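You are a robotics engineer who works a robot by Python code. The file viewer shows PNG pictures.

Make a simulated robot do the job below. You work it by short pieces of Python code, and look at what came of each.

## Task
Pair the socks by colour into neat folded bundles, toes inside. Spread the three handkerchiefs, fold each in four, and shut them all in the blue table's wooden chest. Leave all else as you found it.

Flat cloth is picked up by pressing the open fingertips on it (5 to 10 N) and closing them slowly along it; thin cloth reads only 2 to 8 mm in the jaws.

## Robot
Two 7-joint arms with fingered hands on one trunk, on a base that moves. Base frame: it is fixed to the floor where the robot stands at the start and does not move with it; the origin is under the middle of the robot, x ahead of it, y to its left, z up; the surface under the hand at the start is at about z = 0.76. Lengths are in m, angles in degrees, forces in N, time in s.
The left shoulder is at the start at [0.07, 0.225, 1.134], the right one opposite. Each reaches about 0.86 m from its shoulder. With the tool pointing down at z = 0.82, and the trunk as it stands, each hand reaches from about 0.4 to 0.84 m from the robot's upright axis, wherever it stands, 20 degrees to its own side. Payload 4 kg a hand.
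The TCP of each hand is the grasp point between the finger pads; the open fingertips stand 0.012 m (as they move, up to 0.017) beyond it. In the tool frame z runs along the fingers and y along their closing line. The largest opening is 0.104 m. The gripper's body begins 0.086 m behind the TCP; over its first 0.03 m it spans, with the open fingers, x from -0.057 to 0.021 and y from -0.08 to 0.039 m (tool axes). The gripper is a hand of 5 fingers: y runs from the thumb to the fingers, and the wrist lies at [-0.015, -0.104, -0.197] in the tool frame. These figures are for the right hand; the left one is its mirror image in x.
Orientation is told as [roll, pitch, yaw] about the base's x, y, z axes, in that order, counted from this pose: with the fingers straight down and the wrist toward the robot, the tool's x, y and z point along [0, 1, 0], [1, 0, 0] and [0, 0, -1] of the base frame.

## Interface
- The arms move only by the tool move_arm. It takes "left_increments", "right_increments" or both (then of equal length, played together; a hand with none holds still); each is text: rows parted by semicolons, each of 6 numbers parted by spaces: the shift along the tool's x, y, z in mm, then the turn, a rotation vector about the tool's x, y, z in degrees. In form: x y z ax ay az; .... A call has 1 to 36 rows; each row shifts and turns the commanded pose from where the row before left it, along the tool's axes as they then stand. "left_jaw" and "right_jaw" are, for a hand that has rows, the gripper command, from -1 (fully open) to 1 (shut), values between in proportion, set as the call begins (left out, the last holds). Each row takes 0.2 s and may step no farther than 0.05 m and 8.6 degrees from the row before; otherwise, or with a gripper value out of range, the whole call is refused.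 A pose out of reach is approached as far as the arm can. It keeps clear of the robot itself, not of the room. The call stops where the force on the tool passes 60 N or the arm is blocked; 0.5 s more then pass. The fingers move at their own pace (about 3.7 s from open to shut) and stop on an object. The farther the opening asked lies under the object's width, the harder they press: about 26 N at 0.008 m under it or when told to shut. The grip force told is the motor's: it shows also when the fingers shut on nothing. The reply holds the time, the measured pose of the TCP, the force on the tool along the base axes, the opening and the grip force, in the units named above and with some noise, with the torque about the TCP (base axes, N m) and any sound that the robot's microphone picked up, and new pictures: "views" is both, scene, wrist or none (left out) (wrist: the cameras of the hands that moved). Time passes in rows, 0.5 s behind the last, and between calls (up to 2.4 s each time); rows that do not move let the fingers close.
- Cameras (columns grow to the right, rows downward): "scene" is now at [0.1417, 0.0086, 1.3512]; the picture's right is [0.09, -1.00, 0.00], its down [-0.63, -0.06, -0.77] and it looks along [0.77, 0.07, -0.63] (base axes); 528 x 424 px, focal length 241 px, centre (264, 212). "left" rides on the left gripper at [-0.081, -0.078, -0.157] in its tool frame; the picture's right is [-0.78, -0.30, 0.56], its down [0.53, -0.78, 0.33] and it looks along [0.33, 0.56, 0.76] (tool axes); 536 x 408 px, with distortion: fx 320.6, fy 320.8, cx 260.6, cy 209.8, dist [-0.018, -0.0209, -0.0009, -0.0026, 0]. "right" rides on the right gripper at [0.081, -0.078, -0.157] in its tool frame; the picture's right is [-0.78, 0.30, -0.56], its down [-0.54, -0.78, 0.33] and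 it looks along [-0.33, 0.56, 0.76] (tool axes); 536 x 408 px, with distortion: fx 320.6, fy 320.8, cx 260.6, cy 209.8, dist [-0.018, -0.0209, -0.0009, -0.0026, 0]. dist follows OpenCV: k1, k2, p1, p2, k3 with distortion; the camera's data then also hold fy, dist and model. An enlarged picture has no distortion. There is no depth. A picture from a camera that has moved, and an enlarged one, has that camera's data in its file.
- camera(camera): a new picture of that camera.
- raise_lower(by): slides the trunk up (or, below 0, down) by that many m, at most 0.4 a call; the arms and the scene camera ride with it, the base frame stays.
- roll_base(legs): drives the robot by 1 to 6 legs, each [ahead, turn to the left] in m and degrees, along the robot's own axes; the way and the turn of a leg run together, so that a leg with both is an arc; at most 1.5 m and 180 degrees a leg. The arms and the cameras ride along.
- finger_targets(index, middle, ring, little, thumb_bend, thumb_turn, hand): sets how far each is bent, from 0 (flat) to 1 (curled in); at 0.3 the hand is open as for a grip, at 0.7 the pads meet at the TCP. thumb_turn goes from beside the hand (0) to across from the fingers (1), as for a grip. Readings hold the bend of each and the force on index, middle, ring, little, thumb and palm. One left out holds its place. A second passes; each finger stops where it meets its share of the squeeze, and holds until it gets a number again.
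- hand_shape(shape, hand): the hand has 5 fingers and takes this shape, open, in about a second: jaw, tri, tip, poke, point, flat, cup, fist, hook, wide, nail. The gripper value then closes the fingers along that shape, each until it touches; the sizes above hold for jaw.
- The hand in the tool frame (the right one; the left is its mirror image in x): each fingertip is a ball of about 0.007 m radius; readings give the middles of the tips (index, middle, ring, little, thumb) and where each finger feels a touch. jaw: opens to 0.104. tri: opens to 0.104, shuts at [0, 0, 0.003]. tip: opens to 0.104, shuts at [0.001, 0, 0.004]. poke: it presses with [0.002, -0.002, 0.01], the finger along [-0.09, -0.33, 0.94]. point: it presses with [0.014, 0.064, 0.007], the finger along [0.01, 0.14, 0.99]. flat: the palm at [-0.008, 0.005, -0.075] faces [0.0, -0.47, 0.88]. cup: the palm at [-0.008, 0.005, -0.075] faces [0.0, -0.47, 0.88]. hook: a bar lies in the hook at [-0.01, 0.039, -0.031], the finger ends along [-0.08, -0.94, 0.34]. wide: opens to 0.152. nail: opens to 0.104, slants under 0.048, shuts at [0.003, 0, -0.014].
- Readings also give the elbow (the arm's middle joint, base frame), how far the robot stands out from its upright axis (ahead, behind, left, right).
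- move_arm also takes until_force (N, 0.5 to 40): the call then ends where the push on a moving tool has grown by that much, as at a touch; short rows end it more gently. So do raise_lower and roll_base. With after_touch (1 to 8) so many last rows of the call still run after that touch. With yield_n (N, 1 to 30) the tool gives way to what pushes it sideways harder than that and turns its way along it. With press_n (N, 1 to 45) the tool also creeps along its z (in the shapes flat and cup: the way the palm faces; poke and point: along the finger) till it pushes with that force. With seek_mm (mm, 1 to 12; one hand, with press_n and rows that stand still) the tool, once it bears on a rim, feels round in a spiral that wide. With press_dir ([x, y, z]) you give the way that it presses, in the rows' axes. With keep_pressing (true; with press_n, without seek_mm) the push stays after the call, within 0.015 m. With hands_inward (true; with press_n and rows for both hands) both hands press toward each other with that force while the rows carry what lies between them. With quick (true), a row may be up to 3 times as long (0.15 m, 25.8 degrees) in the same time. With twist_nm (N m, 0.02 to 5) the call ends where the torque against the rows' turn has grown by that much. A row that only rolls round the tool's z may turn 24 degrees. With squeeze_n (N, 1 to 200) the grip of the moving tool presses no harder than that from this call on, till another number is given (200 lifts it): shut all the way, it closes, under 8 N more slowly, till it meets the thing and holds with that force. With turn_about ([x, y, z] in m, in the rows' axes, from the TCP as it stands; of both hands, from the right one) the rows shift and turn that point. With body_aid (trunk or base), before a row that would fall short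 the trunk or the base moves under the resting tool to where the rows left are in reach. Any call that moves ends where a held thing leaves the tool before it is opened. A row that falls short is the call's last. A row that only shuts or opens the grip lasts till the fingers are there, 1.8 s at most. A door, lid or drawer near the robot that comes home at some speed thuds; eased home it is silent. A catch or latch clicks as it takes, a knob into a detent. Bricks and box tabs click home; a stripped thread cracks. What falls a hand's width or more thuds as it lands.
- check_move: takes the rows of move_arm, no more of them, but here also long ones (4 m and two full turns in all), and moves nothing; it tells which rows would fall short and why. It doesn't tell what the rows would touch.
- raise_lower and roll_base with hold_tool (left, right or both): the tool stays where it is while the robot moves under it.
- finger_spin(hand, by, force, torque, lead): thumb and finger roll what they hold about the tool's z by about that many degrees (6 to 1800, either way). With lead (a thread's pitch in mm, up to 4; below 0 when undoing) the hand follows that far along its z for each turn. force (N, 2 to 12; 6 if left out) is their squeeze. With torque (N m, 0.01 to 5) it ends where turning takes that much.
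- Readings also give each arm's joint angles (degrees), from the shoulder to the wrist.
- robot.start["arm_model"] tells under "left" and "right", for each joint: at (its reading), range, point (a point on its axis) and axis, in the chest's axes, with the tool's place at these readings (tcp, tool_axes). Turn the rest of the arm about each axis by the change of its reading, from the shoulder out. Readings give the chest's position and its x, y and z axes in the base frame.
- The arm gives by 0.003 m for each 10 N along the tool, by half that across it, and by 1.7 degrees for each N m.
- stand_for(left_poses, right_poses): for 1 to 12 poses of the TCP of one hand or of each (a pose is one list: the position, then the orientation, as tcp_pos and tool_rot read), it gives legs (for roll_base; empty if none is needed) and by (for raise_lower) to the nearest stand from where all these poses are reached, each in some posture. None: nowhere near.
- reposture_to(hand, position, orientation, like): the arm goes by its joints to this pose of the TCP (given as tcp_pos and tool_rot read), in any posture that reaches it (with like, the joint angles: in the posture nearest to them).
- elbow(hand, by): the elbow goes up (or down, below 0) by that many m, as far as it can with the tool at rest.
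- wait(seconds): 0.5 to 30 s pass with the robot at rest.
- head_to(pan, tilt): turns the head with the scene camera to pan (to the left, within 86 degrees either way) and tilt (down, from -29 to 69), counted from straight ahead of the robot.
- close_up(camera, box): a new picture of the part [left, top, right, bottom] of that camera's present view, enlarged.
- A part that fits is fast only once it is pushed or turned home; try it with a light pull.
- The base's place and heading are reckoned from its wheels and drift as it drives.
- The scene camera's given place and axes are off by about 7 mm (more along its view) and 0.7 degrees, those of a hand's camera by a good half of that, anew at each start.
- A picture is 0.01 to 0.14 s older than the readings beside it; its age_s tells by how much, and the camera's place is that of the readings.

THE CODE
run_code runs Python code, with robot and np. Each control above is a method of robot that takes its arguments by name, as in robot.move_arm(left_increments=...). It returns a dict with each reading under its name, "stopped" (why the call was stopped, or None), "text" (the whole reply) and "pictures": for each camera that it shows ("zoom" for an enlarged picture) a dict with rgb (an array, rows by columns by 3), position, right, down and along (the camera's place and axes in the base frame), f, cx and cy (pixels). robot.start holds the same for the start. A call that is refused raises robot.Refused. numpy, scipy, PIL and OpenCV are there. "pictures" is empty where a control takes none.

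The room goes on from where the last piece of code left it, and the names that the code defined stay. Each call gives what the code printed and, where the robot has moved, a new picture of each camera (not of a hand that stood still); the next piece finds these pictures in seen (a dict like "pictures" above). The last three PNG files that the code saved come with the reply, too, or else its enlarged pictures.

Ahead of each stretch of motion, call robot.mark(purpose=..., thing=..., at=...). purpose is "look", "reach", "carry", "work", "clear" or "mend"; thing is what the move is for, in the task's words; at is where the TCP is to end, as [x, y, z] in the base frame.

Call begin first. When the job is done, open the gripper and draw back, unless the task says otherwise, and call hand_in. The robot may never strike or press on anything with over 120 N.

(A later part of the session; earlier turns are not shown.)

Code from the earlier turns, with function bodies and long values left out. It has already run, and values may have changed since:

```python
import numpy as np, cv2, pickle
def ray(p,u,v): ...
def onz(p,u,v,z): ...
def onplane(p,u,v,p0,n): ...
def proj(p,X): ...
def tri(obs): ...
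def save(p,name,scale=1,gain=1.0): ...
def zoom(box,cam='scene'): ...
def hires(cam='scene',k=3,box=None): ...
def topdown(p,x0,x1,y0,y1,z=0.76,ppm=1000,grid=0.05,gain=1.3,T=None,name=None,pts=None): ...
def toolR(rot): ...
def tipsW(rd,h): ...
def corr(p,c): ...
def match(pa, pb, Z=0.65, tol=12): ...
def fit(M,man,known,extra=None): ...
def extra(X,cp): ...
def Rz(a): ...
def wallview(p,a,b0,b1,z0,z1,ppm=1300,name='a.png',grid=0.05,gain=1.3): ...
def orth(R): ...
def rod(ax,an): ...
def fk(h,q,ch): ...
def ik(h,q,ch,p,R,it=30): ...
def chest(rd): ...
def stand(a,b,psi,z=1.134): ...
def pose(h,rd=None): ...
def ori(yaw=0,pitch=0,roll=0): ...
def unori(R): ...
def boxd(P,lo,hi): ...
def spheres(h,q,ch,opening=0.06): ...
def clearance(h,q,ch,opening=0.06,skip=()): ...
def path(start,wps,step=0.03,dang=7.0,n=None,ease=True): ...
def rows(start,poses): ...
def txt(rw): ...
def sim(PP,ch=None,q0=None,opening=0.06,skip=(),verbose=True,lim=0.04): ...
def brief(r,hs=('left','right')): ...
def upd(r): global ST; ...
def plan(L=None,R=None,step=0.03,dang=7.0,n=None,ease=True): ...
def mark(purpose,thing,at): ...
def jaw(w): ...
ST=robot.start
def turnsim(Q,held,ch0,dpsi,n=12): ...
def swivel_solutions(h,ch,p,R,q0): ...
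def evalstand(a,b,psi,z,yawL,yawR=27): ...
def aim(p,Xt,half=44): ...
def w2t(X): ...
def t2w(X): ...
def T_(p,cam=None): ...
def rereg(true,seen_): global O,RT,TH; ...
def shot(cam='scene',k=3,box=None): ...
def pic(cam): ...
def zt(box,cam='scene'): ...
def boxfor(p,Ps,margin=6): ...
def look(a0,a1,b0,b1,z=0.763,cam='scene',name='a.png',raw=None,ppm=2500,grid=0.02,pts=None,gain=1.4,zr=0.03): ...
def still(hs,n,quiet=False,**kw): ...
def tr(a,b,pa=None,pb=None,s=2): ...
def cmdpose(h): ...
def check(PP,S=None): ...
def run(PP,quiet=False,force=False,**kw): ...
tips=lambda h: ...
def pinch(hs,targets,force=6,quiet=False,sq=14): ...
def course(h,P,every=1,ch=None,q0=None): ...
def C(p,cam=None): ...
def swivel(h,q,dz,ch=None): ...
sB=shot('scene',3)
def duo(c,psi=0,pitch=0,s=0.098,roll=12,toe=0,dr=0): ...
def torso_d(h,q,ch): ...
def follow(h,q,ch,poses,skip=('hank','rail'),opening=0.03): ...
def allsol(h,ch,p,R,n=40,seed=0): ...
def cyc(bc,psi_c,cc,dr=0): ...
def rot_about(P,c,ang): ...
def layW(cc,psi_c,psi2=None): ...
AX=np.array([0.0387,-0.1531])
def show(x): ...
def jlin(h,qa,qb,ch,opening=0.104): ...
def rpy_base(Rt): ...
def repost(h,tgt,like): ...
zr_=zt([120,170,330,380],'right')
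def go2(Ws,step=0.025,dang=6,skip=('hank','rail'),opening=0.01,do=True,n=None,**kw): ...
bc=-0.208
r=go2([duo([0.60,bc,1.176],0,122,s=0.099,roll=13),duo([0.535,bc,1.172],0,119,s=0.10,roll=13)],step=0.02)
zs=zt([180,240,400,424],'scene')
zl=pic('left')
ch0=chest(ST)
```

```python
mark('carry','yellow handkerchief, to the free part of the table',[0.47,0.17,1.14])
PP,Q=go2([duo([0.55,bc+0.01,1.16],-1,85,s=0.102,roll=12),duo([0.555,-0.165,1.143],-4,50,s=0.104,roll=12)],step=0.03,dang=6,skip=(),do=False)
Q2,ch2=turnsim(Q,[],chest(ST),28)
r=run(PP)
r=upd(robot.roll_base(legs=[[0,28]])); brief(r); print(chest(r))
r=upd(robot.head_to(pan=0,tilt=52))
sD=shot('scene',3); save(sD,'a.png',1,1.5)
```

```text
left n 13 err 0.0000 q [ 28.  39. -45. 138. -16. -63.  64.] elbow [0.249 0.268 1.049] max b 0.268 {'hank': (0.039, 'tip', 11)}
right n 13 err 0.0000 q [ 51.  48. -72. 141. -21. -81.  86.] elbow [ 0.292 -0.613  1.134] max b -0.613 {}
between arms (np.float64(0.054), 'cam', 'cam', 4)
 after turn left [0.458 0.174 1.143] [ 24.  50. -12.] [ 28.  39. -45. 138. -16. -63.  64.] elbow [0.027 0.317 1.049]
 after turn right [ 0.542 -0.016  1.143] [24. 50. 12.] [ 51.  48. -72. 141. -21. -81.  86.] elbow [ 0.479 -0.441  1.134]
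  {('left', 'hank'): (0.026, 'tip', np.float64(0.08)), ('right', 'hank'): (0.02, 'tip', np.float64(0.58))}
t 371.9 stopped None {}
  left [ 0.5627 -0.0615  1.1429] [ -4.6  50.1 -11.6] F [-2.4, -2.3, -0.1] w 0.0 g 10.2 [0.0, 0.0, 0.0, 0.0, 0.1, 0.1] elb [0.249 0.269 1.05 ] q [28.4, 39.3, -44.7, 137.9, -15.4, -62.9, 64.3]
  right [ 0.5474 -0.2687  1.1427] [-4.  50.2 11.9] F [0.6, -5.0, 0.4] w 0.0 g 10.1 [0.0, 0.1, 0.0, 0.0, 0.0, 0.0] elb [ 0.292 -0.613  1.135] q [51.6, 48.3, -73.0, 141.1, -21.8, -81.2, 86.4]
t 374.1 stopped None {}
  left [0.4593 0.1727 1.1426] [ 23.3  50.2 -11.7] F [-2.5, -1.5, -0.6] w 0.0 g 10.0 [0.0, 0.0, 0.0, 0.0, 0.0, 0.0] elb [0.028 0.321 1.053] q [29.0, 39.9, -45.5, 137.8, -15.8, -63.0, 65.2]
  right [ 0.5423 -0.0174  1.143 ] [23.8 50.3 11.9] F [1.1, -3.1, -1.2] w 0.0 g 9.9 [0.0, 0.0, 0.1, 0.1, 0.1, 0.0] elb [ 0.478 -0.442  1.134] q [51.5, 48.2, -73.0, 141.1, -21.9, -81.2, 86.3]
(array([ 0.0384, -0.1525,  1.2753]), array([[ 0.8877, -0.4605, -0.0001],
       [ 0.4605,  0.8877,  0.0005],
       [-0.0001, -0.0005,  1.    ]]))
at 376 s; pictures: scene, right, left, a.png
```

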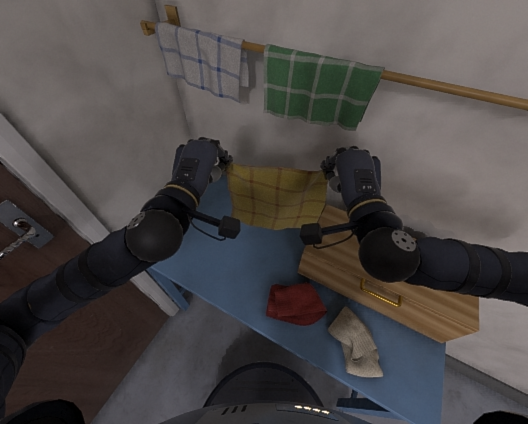

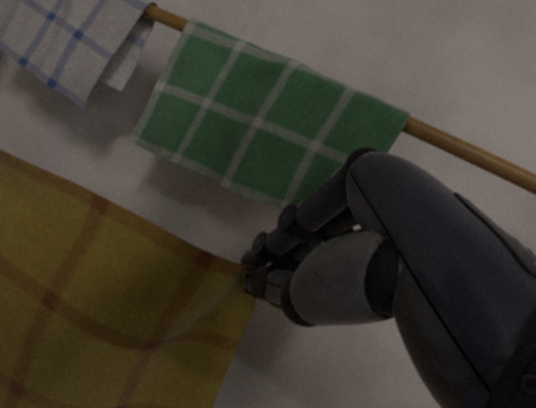

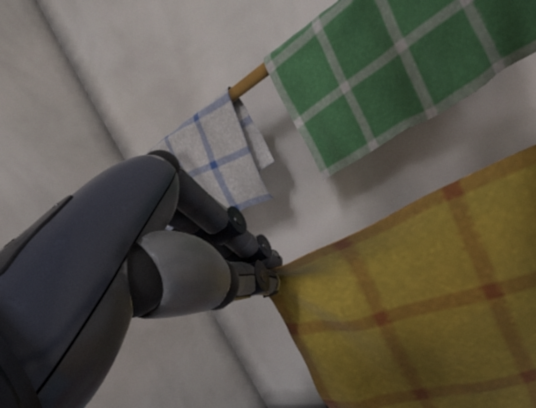

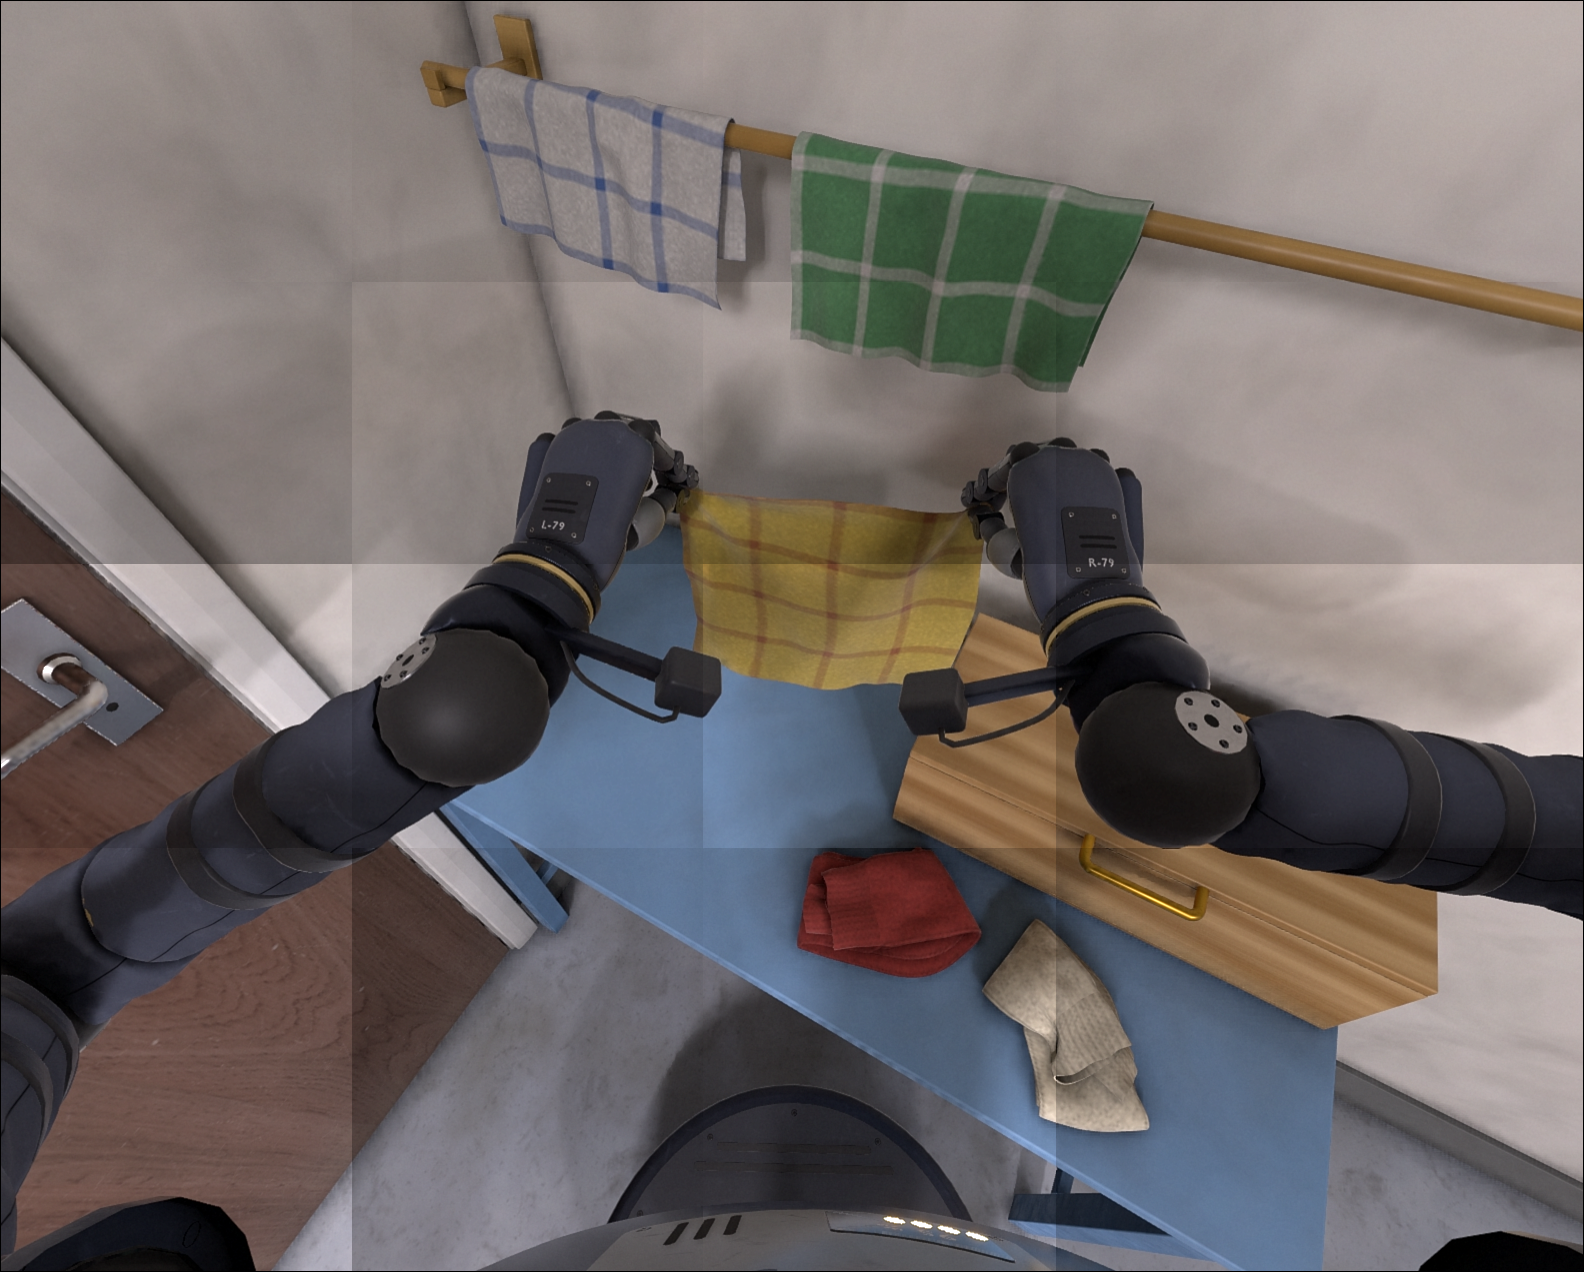

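```python
for px,z_ in (((893,818),0.762),((917,738),0.904),((1438,993),0.904),((1325,1028),0.762),((980,613),0.904),((1338,1030),0.762),((1322,1270),0.762),((447,800),0.762),((1108,1192),0.762)): print(px,onz(sD,*px,z_).round(4))
print('ref', [onz(sB,*px,z_).round(4) for px,z_ in (((1147,1162),0.762),((1196,1049),0.904),((581,1067),0.904),((625,859),0.904))])
zs=zt([280,190,500,360],'scene'); save(zs,'a.png',2,1.5)
```

```text
(893, 818) [ 0.4814 -0.0288  0.762 ]
(917, 738) [ 0.4966 -0.0276  0.904 ]
(1438, 993) [ 0.4833 -0.4415  0.904 ]
(1325, 1028) [ 0.4852 -0.4427  0.762 ]
(980, 613) [ 0.6647 -0.0275  0.904 ]
(1338, 1030) [ 0.489  -0.4529  0.762 ]
(1322, 1270) [ 0.3079 -0.4536  0.762 ]
(447, 800) [0.2715 0.3936 0.762 ]
(1108, 1192) [ 0.2774 -0.3022  0.762 ]
ref [array([ 0.4795, -0.4441,  0.762 ]), array([ 0.4788, -0.442 ,  0.904 ]), array([ 0.4798, -0.0312,  0.904 ]), array([ 0.663 , -0.0301,  0.904 ])]
at 376 s; pictures: a.png
```

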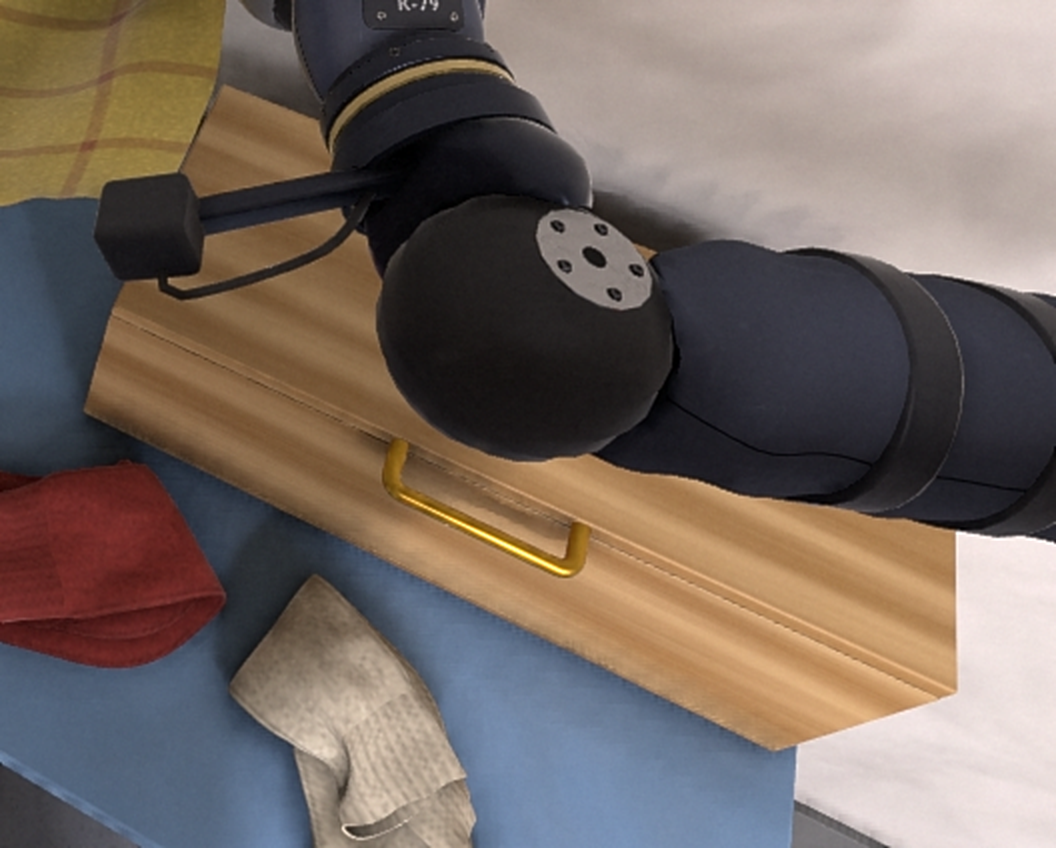

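```python
rereg([(0.4815,-0.031),(0.4815,-0.4446),(0.4815,-0.4446),(0.6634,-0.0306)],[(0.4814,-0.0288),(0.4833,-0.4415),(0.4852,-0.4427),(0.6647,-0.0275)])
Zv=np.array([0,0,1.])
def uv(psi): return np.array([np.cos(np.radians(psi)),np.sin(np.radians(psi)),0])
cc=np.array([0.52,0.24,0]); pc=15; u_=uv(pc); sp_=0.104
W_a=[duo([0.54,0.17,1.10],20,45,s=sp_),duo(cc+0.105*u_+1.015*Zv,pc,38,s=sp_)]
W_b=[duo(cc+0.085*u_+0.98*Zv,pc,37,s=sp_),duo(cc+0.0*u_+0.888*Zv,pc,35,s=sp_),duo(cc-0.068*u_+0.822*Zv,pc,34,s=sp_),duo(cc-0.104*u_+0.785*Zv,pc,33,s=sp_)]
PPa,Q=go2(W_a,step=0.025,skip=(),do=False)
PPb={h:path(PPa[h][-1],[w[h] for w in W_b],n=20) for h in PPa}; sim(PPb,q0=Q,opening=0.01)
print(check({h:PPa[h]+PPb[h] for h in PPa}))
```

```text
turn 0.29 shift [0.0017 0.0026] resid 0.001
left n 12 err 0.0001 q [ 54.  45. -65.  80.  23. -12.  54.] elbow [0.079 0.368 1.139] max b 0.368 {}
right n 12 err 0.0000 q [ 56.  13. -74.  85. -18. -70.  91.] elbow [ 0.47  -0.249  1.096] max b -0.249 {'hank': (0.017, 'fing', 5)}
between arms (np.float64(0.058), 'cam', 'cam', 0)
left n 20 err 0.0001 q [ -1.  40. -29.  86.  -2.   4.  49.] elbow [-0.084  0.27   1.018] max b 0.367 {'table': (0.022, 'thumb', 19)}
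right n 20 err 0.0001 q [ 29.   8. -90.  80. -42. -79. 114.] elbow [ 0.359 -0.273  0.988] max b -0.250 {'table': (0.022, 'thumb', 19)}
between arms (np.float64(0.058), 'cam', 'cam', 0)
True
at 376 s; pictures: scene
```

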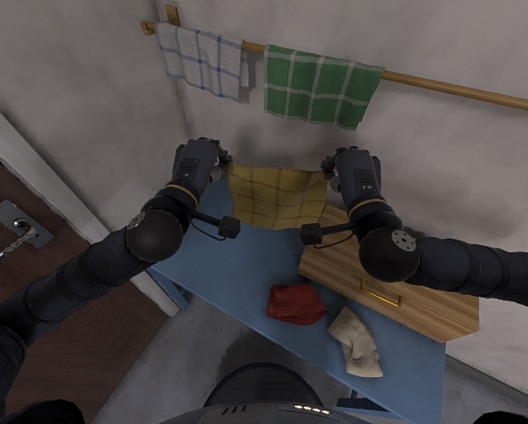

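```python
W_a[0]=duo([0.525,0.17,1.088],20,45,s=sp_)
mark('work','spread the yellow handkerchief on the table',cc-0.104*u_+0.785*Zv)
r=go2(W_a,step=0.025,skip=(),quiet=True)
zs0=look(0.4,0.72,0.08,0.42,z=0.77,name=None,raw='b.png',zr=0.2,gain=1.6)
r=go2(W_b,n=20)
zs=look(0.34,0.72,0.05,0.43,z=0.763,name='a.png',raw='c.png',zr=0.03,ppm=2200,gain=1.6)
```

```text
left n 20 err 0.0001 q [ -1.  40. -28.  86.  -4.   4.  52.] elbow [-0.084  0.27   1.017] max b 0.368 {'table': (0.022, 'thumb', 19)}
right n 20 err 0.0001 q [ 29.   8. -90.  80. -43. -78. 113.] elbow [ 0.358 -0.273  0.987] max b -0.250 {'table': (0.022, 'thumb', 19)}
between arms (np.float64(0.058), 'cam', 'cam', 0)
t 385.3 stopped None {}
  left [0.3917 0.313  0.7855] [ 15.   33.  -12.5] F [-0.3, -0.2, 0.2] w 0.0 g 9.7 [0.0, 0.0, 0.1, 0.1, 0.0, 0.0] elb [-0.085  0.271  1.019] q [-0.6, 40.8, -28.7, 85.9, -1.3, 4.0, 49.2]
  right [0.4455 0.1122 0.7855] [14.8 33.2 11.6] F [0.6, -1.7, -0.1] w 0.0 g 10.0 [0.1, 0.0, 0.0, 0.0, 0.0, 0.0] elb [ 0.357 -0.272  0.987] q [29.1, 8.0, -90.0, 80.2, -42.8, -79.2, 113.1]
at 386 s; pictures: scene, right, left, b.png, a.png, c.png
```

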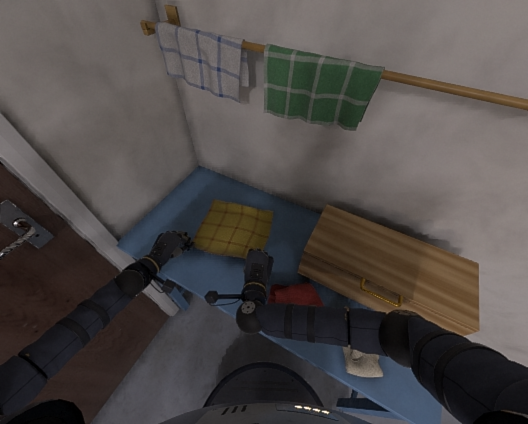

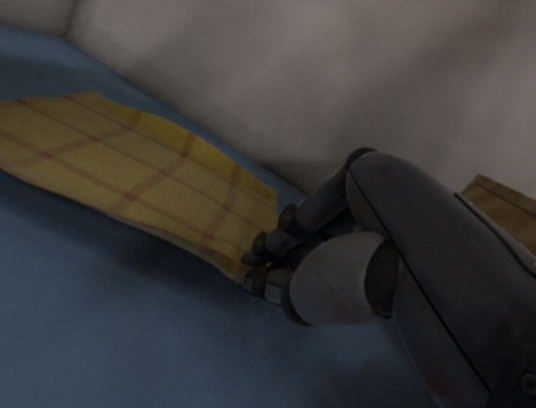

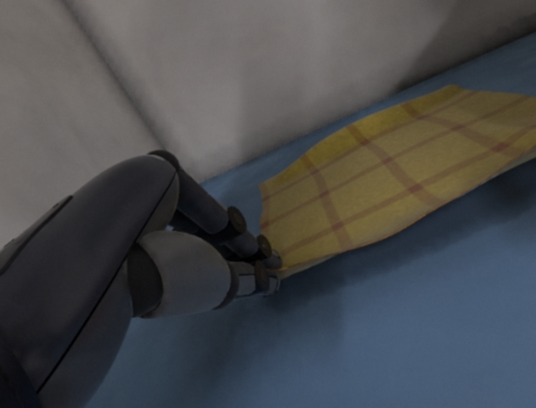

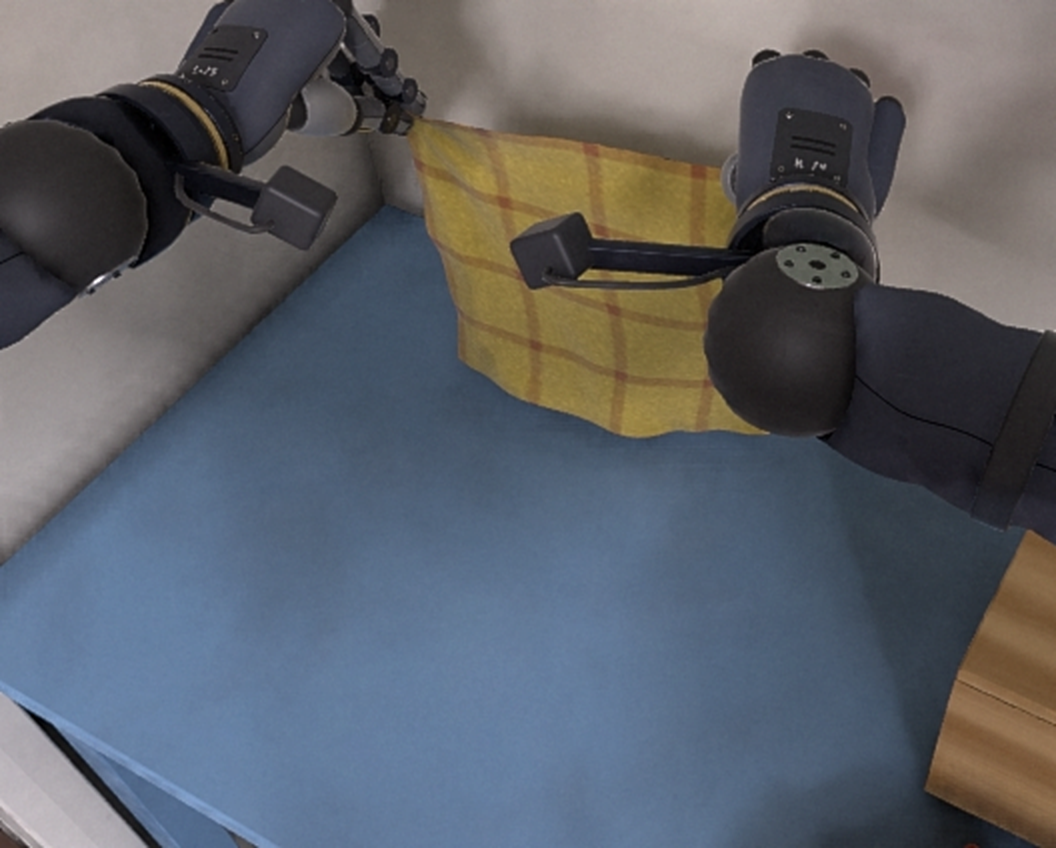

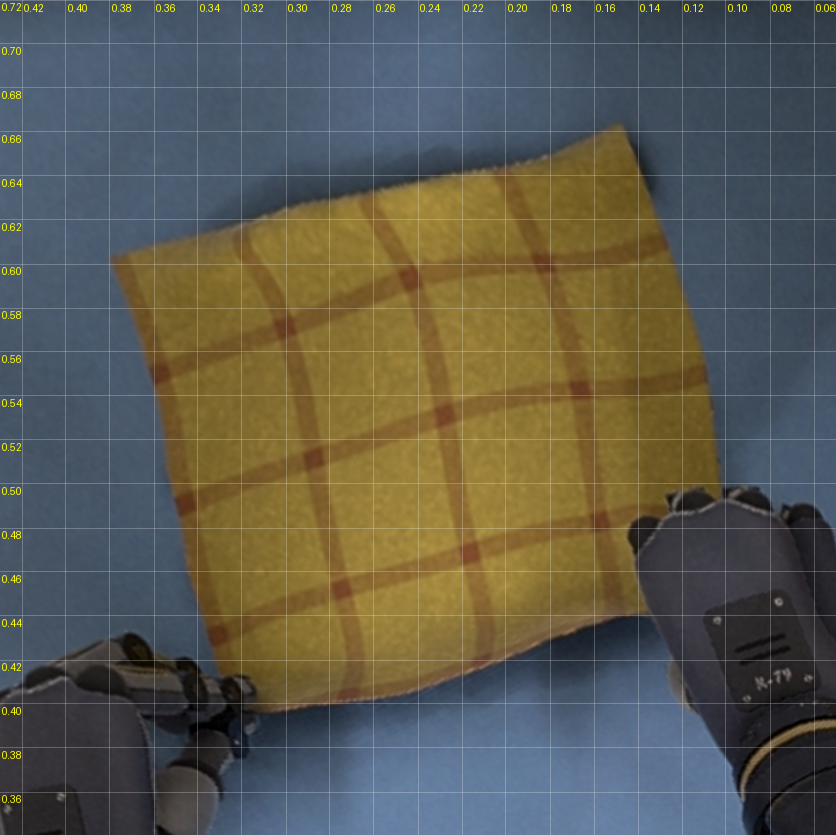

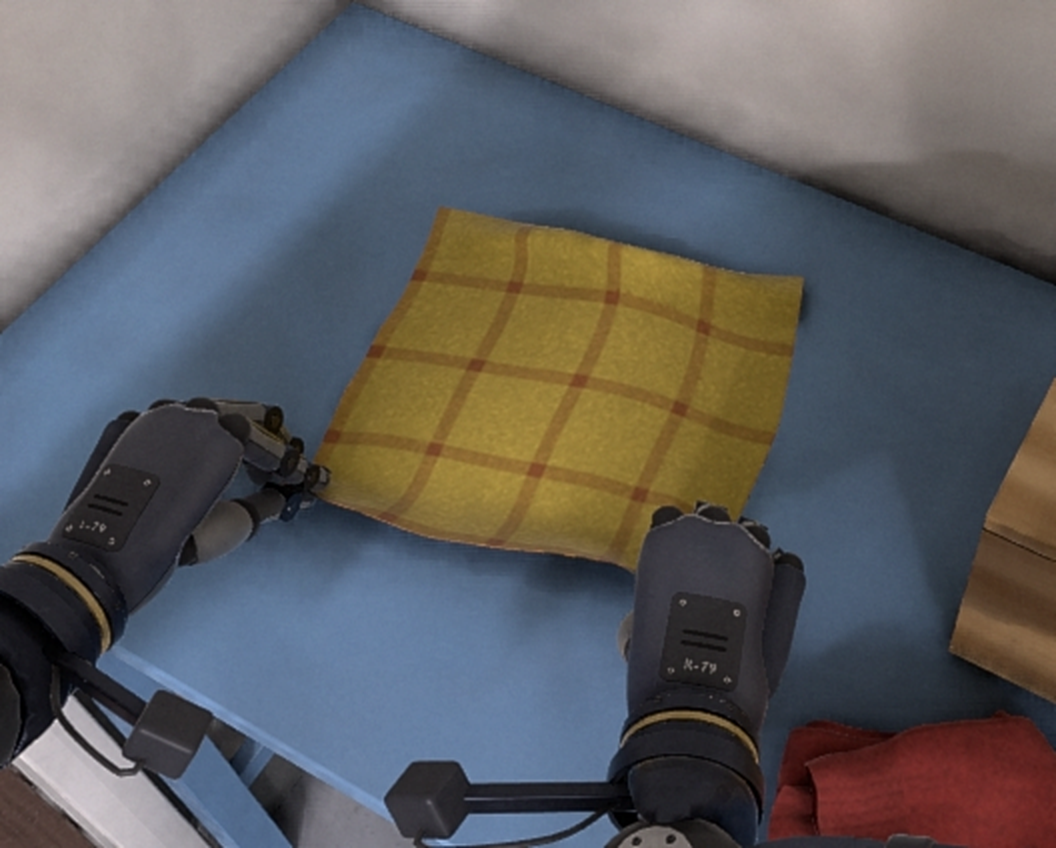

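```python
zs=look(0.56,0.68,0.12,0.40,z=0.763,name=None,raw='a.png',zr=0.02,gain=1.8)
zl=zt([240,60,536,290],'left'); save(zl,'b.png',2,1.9)
zr_=zt([0,60,300,290],'right'); save(zr_,'c.png',2,1.9)
```

```text
at 386 s; pictures: a.png, b.png, c.png
```

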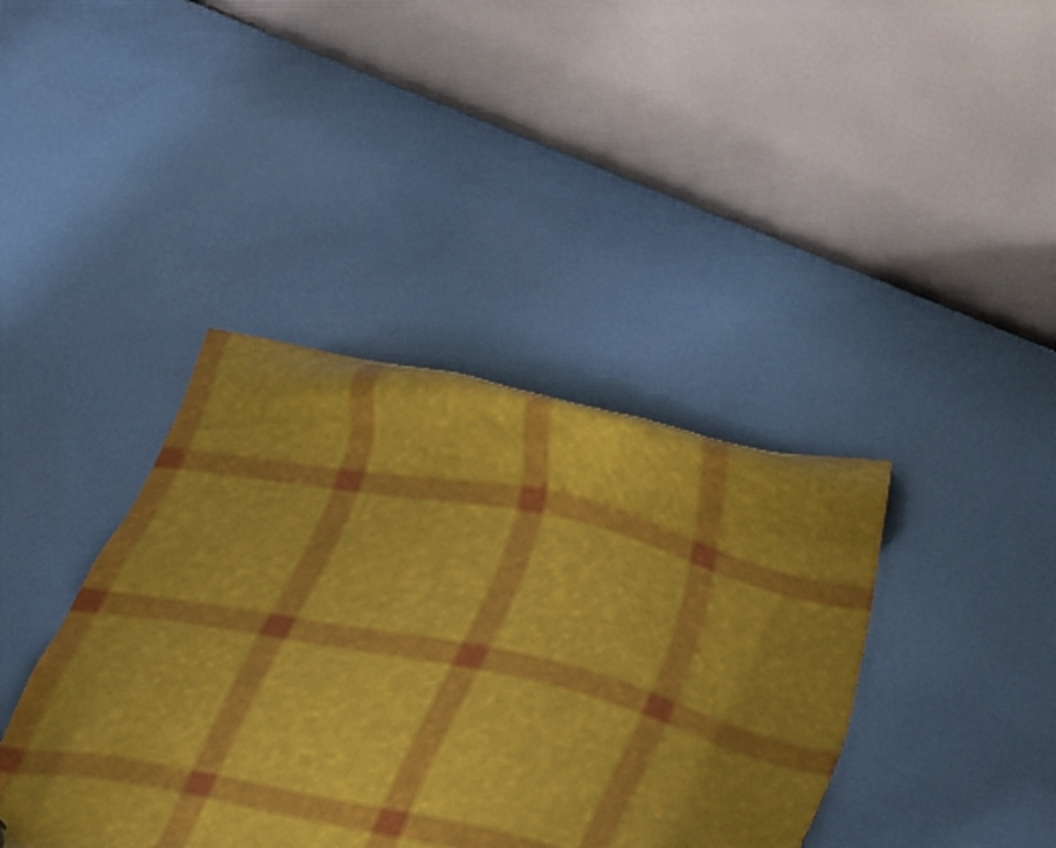

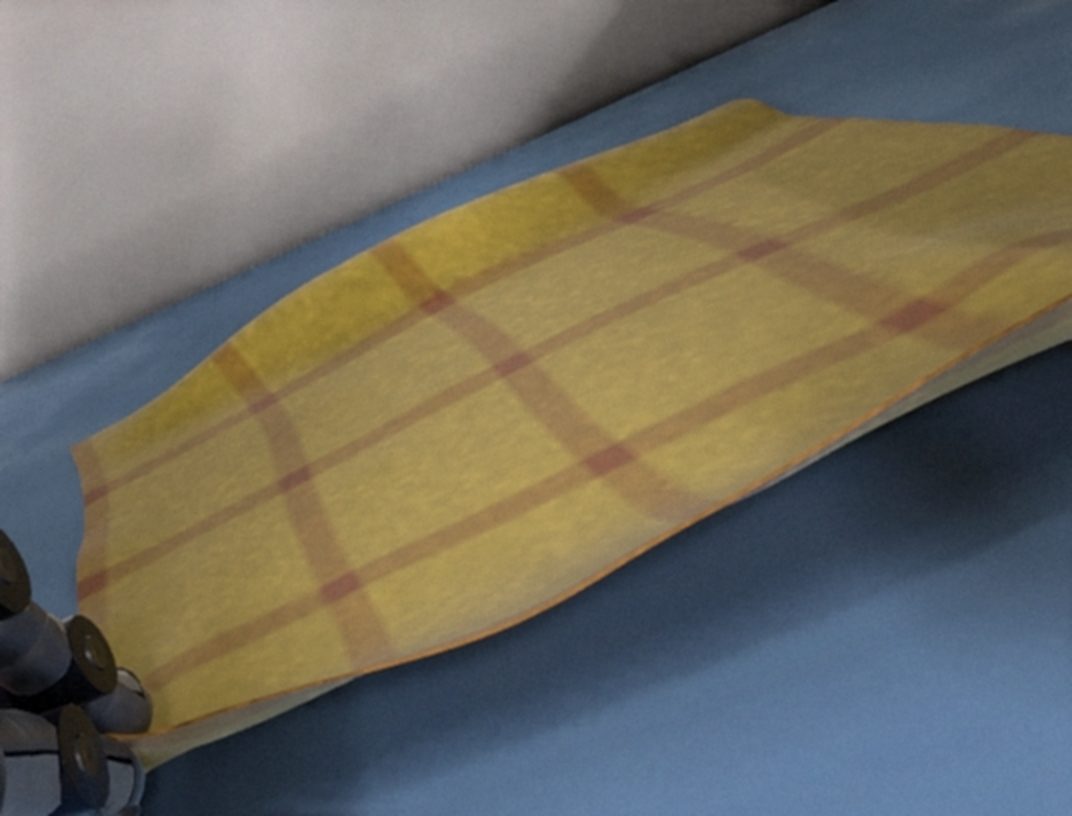

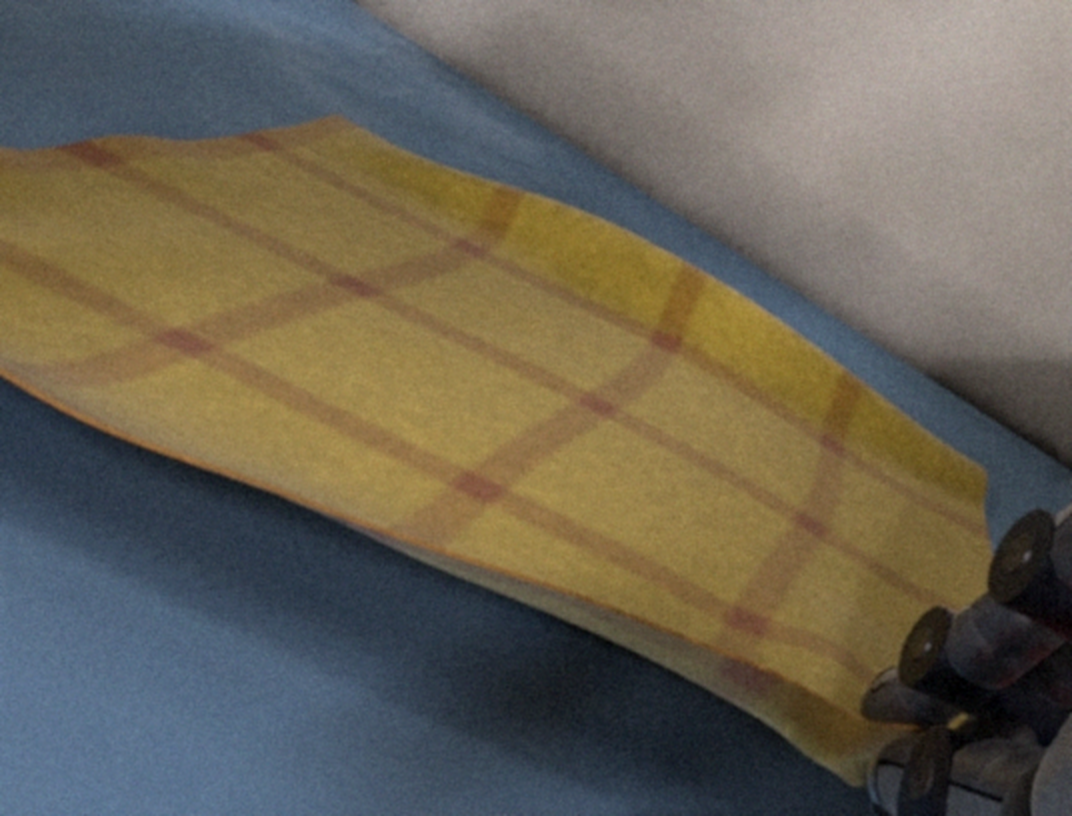

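```python
r=go2([duo(cc-0.144*u_+0.784*Zv,pc,31,s=sp_)],step=0.01)
zs=look(0.30,0.68,0.05,0.43,z=0.763,name='a.png',raw=None,zr=0.03,ppm=2200,gain=1.6)
zl=zt([240,60,536,290],'left'); save(zl,'b.png',2,1.9)
```

```text
left n 5 err 0.0002 q [ -8.  43. -25.  92.  -1.   2.  49.] elbow [-0.118  0.266  1.028] max b 0.271 {'table': (0.023, 'thumb', 4)}
right n 5 err 0.0001 q [ 26.   8. -91.  84. -43. -82. 112.] elbow [ 0.344 -0.28   0.98 ] max b -0.273 {'table': (0.023, 'thumb', 4)}
between arms (np.float64(0.058), 'cam', 'cam', 1)
t 387.0 stopped None {}
  left [0.3543 0.3032 0.7844] [ 14.7  30.9 -11.8] F [-0.3, 0.5, -0.3] w 0.0 g 9.7 [0.1, 0.0, 0.1, 0.0, 0.0, 0.0] elb [-0.117  0.267  1.029] q [-7.9, 43.2, -25.1, 92.0, -1.1, 2.1, 48.5]
  right [0.4076 0.1021 0.7845] [14.9 30.7 12.3] F [1.7, -1.6, 0.9] w 0.0 g 10.6 [0.0, 0.0, 0.0, 0.0, 0.0, 0.1] elb [ 0.342 -0.282  0.979] q [25.8, 8.5, -90.4, 84.8, -43.4, -81.9, 111.6]
at 387 s; pictures: scene, right, left, a.png, b.png
```

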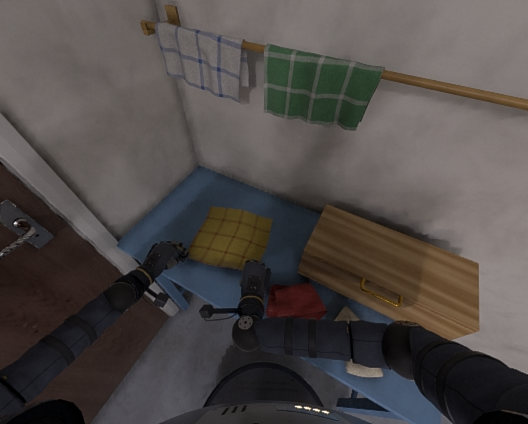

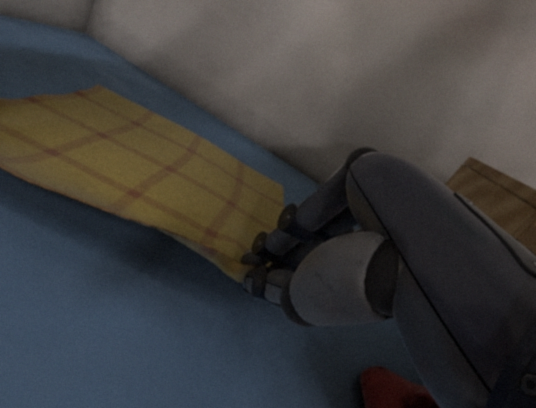

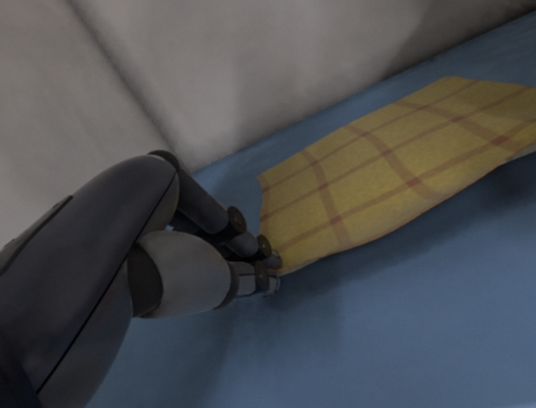

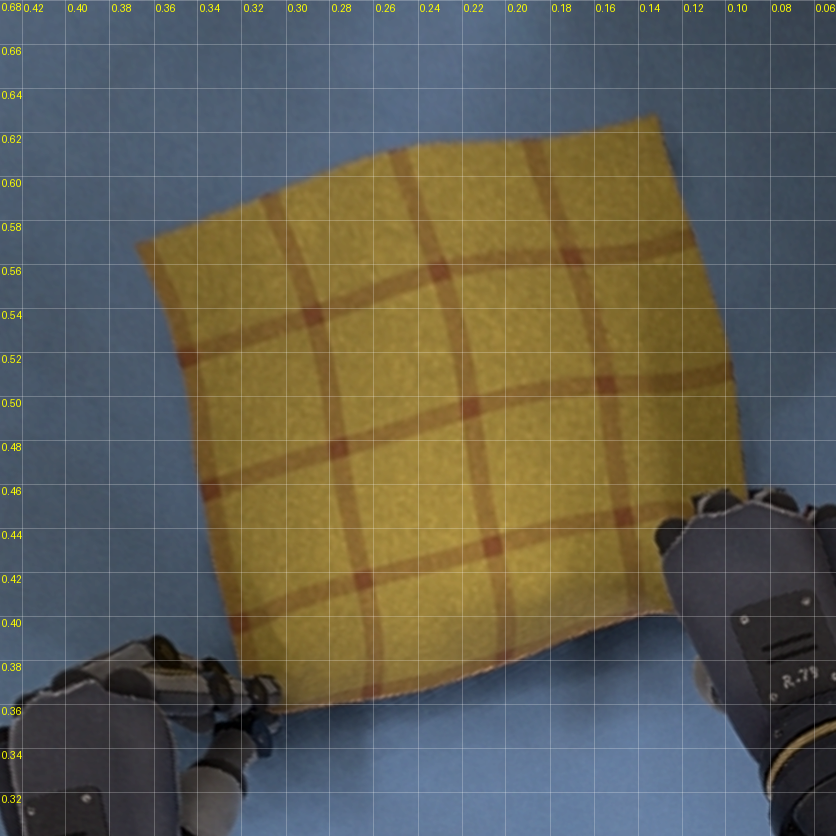

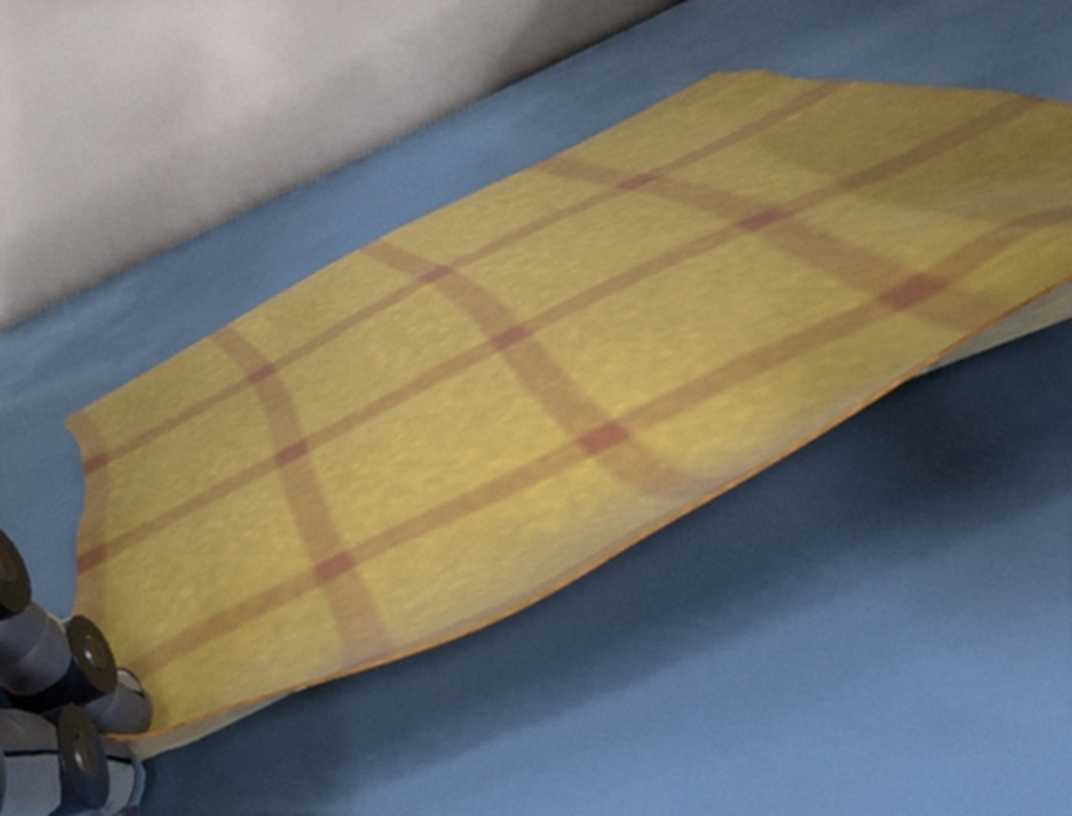

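```python
mark('clear','yellow handkerchief',cc-0.17*u_+0.83*Zv)
r=go2([duo(cc-0.152*u_+0.783*Zv,pc,31,s=sp_),duo(cc-0.178*u_+0.785*Zv,pc,30,s=sp_+0.003)],n=6,left_jaw=jaw(0.022),right_jaw=jaw(0.022),quiet=True)
r=go2([duo(cc-0.18*u_+0.81*Zv,pc,24,s=0.108,roll=10,toe=2),duo(cc-0.13*u_+0.845*Zv,pc,10,s=0.108,roll=5,toe=7)],step=0.025,left_jaw=jaw(0.04),right_jaw=jaw(0.04))
zs=look(0.30,0.68,0.05,0.43,z=0.763,name='a.png',raw='c.png',zr=0.03,ppm=2200,gain=1.6)
```

```text
left n 5 err 0.0001 q [ 26.  63. -58. 105.  32. -27.  40.] elbow [-0.06   0.371  1.13 ] max b 0.371 {'table': (0.038, 'thumb', 0)}
right n 5 err 0.0000 q [ 33.  11. -78. 100. -11. -86.  85.] elbow [ 0.386 -0.279  1.004] max b -0.279 {'table': (0.038, 'thumb', 0)}
between arms (np.float64(0.05), 'cam', 'cam', 4)
t 391.0 stopped None {}
  left [0.3667 0.3104 0.845 ] [ 7.7 10.  -4.8] F [-1.5, 0.4, -1.7] w 0.0395 g 0.0 [0.0, 0.0, 0.1, 0.1, 0.1, 0.1] elb [-0.058  0.372  1.132] q [27.1, 62.8, -59.4, 104.9, 31.6, -26.9, 40.5]
  right [0.4223 0.102  0.8453] [22.1  9.7  5.3] F [-0.2, -2.7, -0.7] w 0.0361 g 0.1 [0.0, 0.0, 0.0, 0.1, 0.0, 0.0] elb [ 0.388 -0.28   1.005] q [33.5, 11.7, -78.0, 100.6, -10.6, -85.9, 85.4]
at 391 s; pictures: scene, right, left, a.png, c.png
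```

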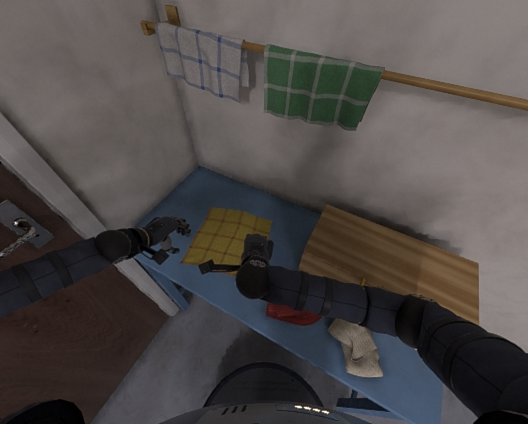

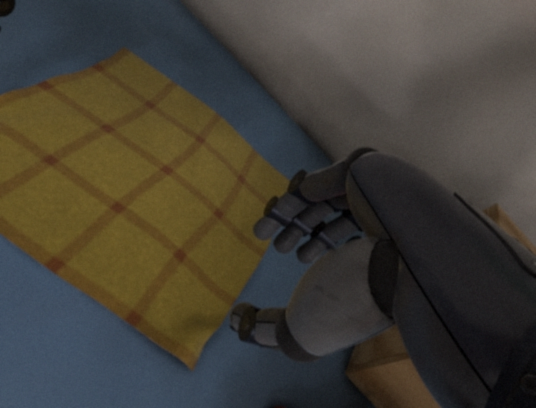

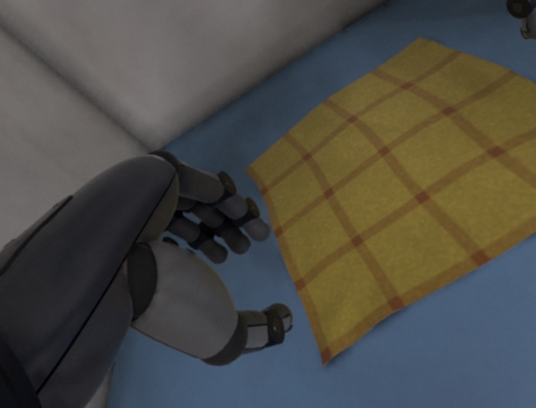

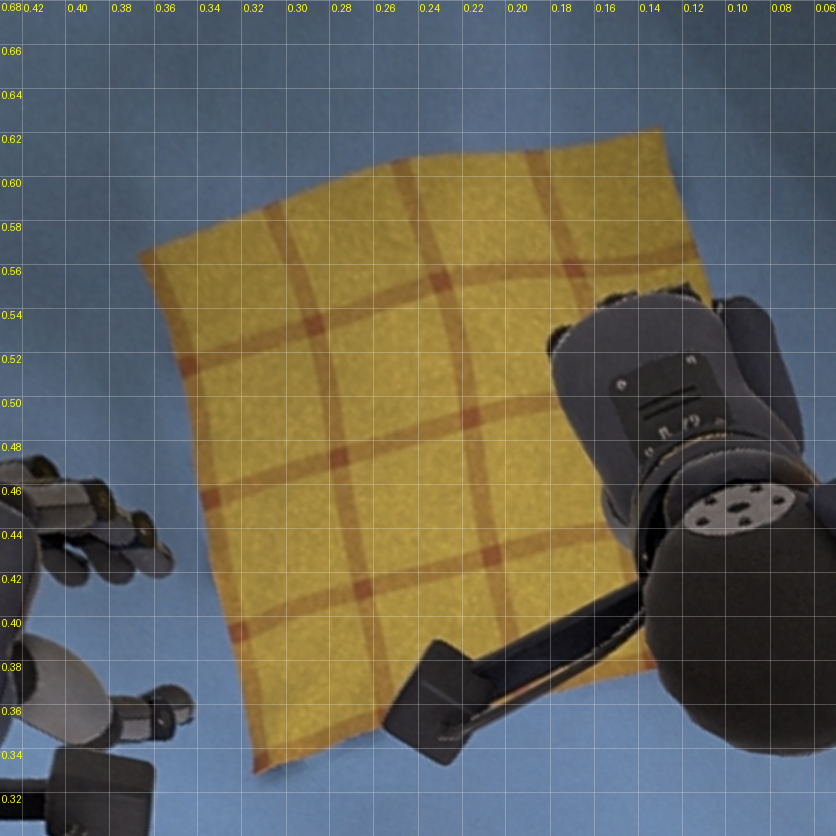

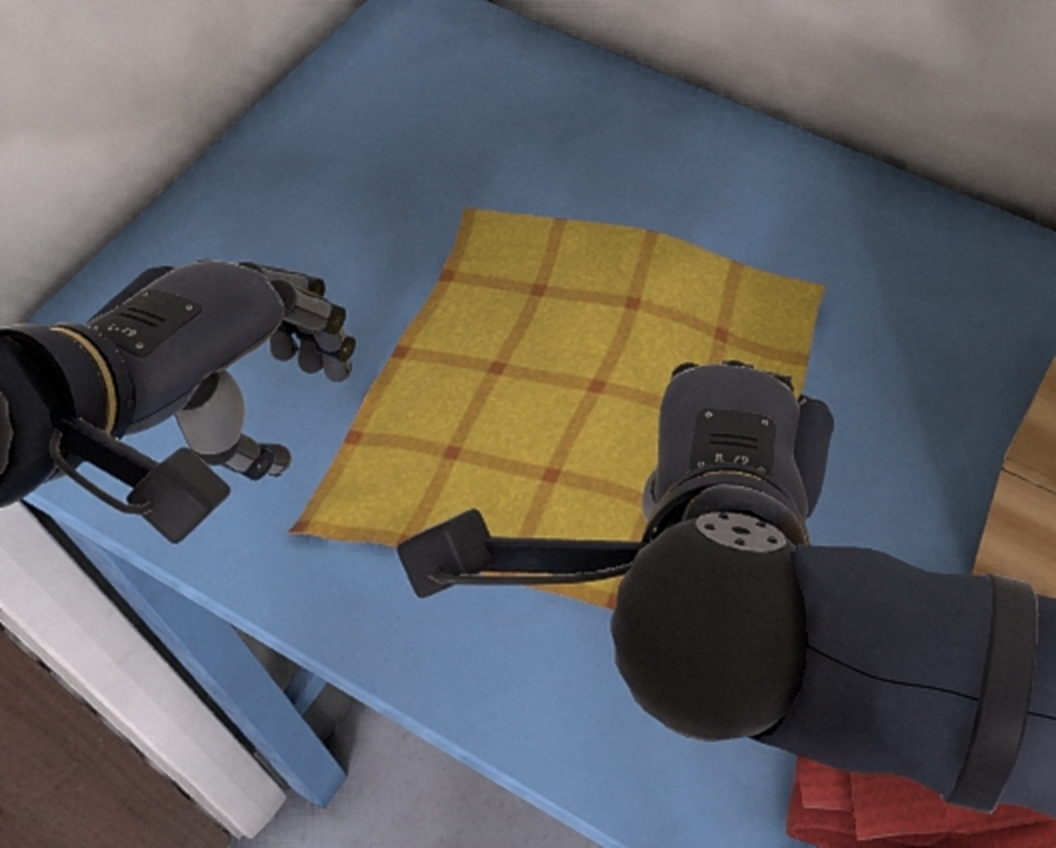

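```python
zl=look(0.31,0.60,0.22,0.40,z=0.763,cam='left',name='a.png',ppm=3000,gain=1.8,zr=0.002)
zr_=look(0.35,0.64,0.04,0.22,z=0.763,cam='right',name='b.png',ppm=3000,gain=1.8,zr=0.002)
```

```text
at 391 s; pictures: a.png, b.png
```

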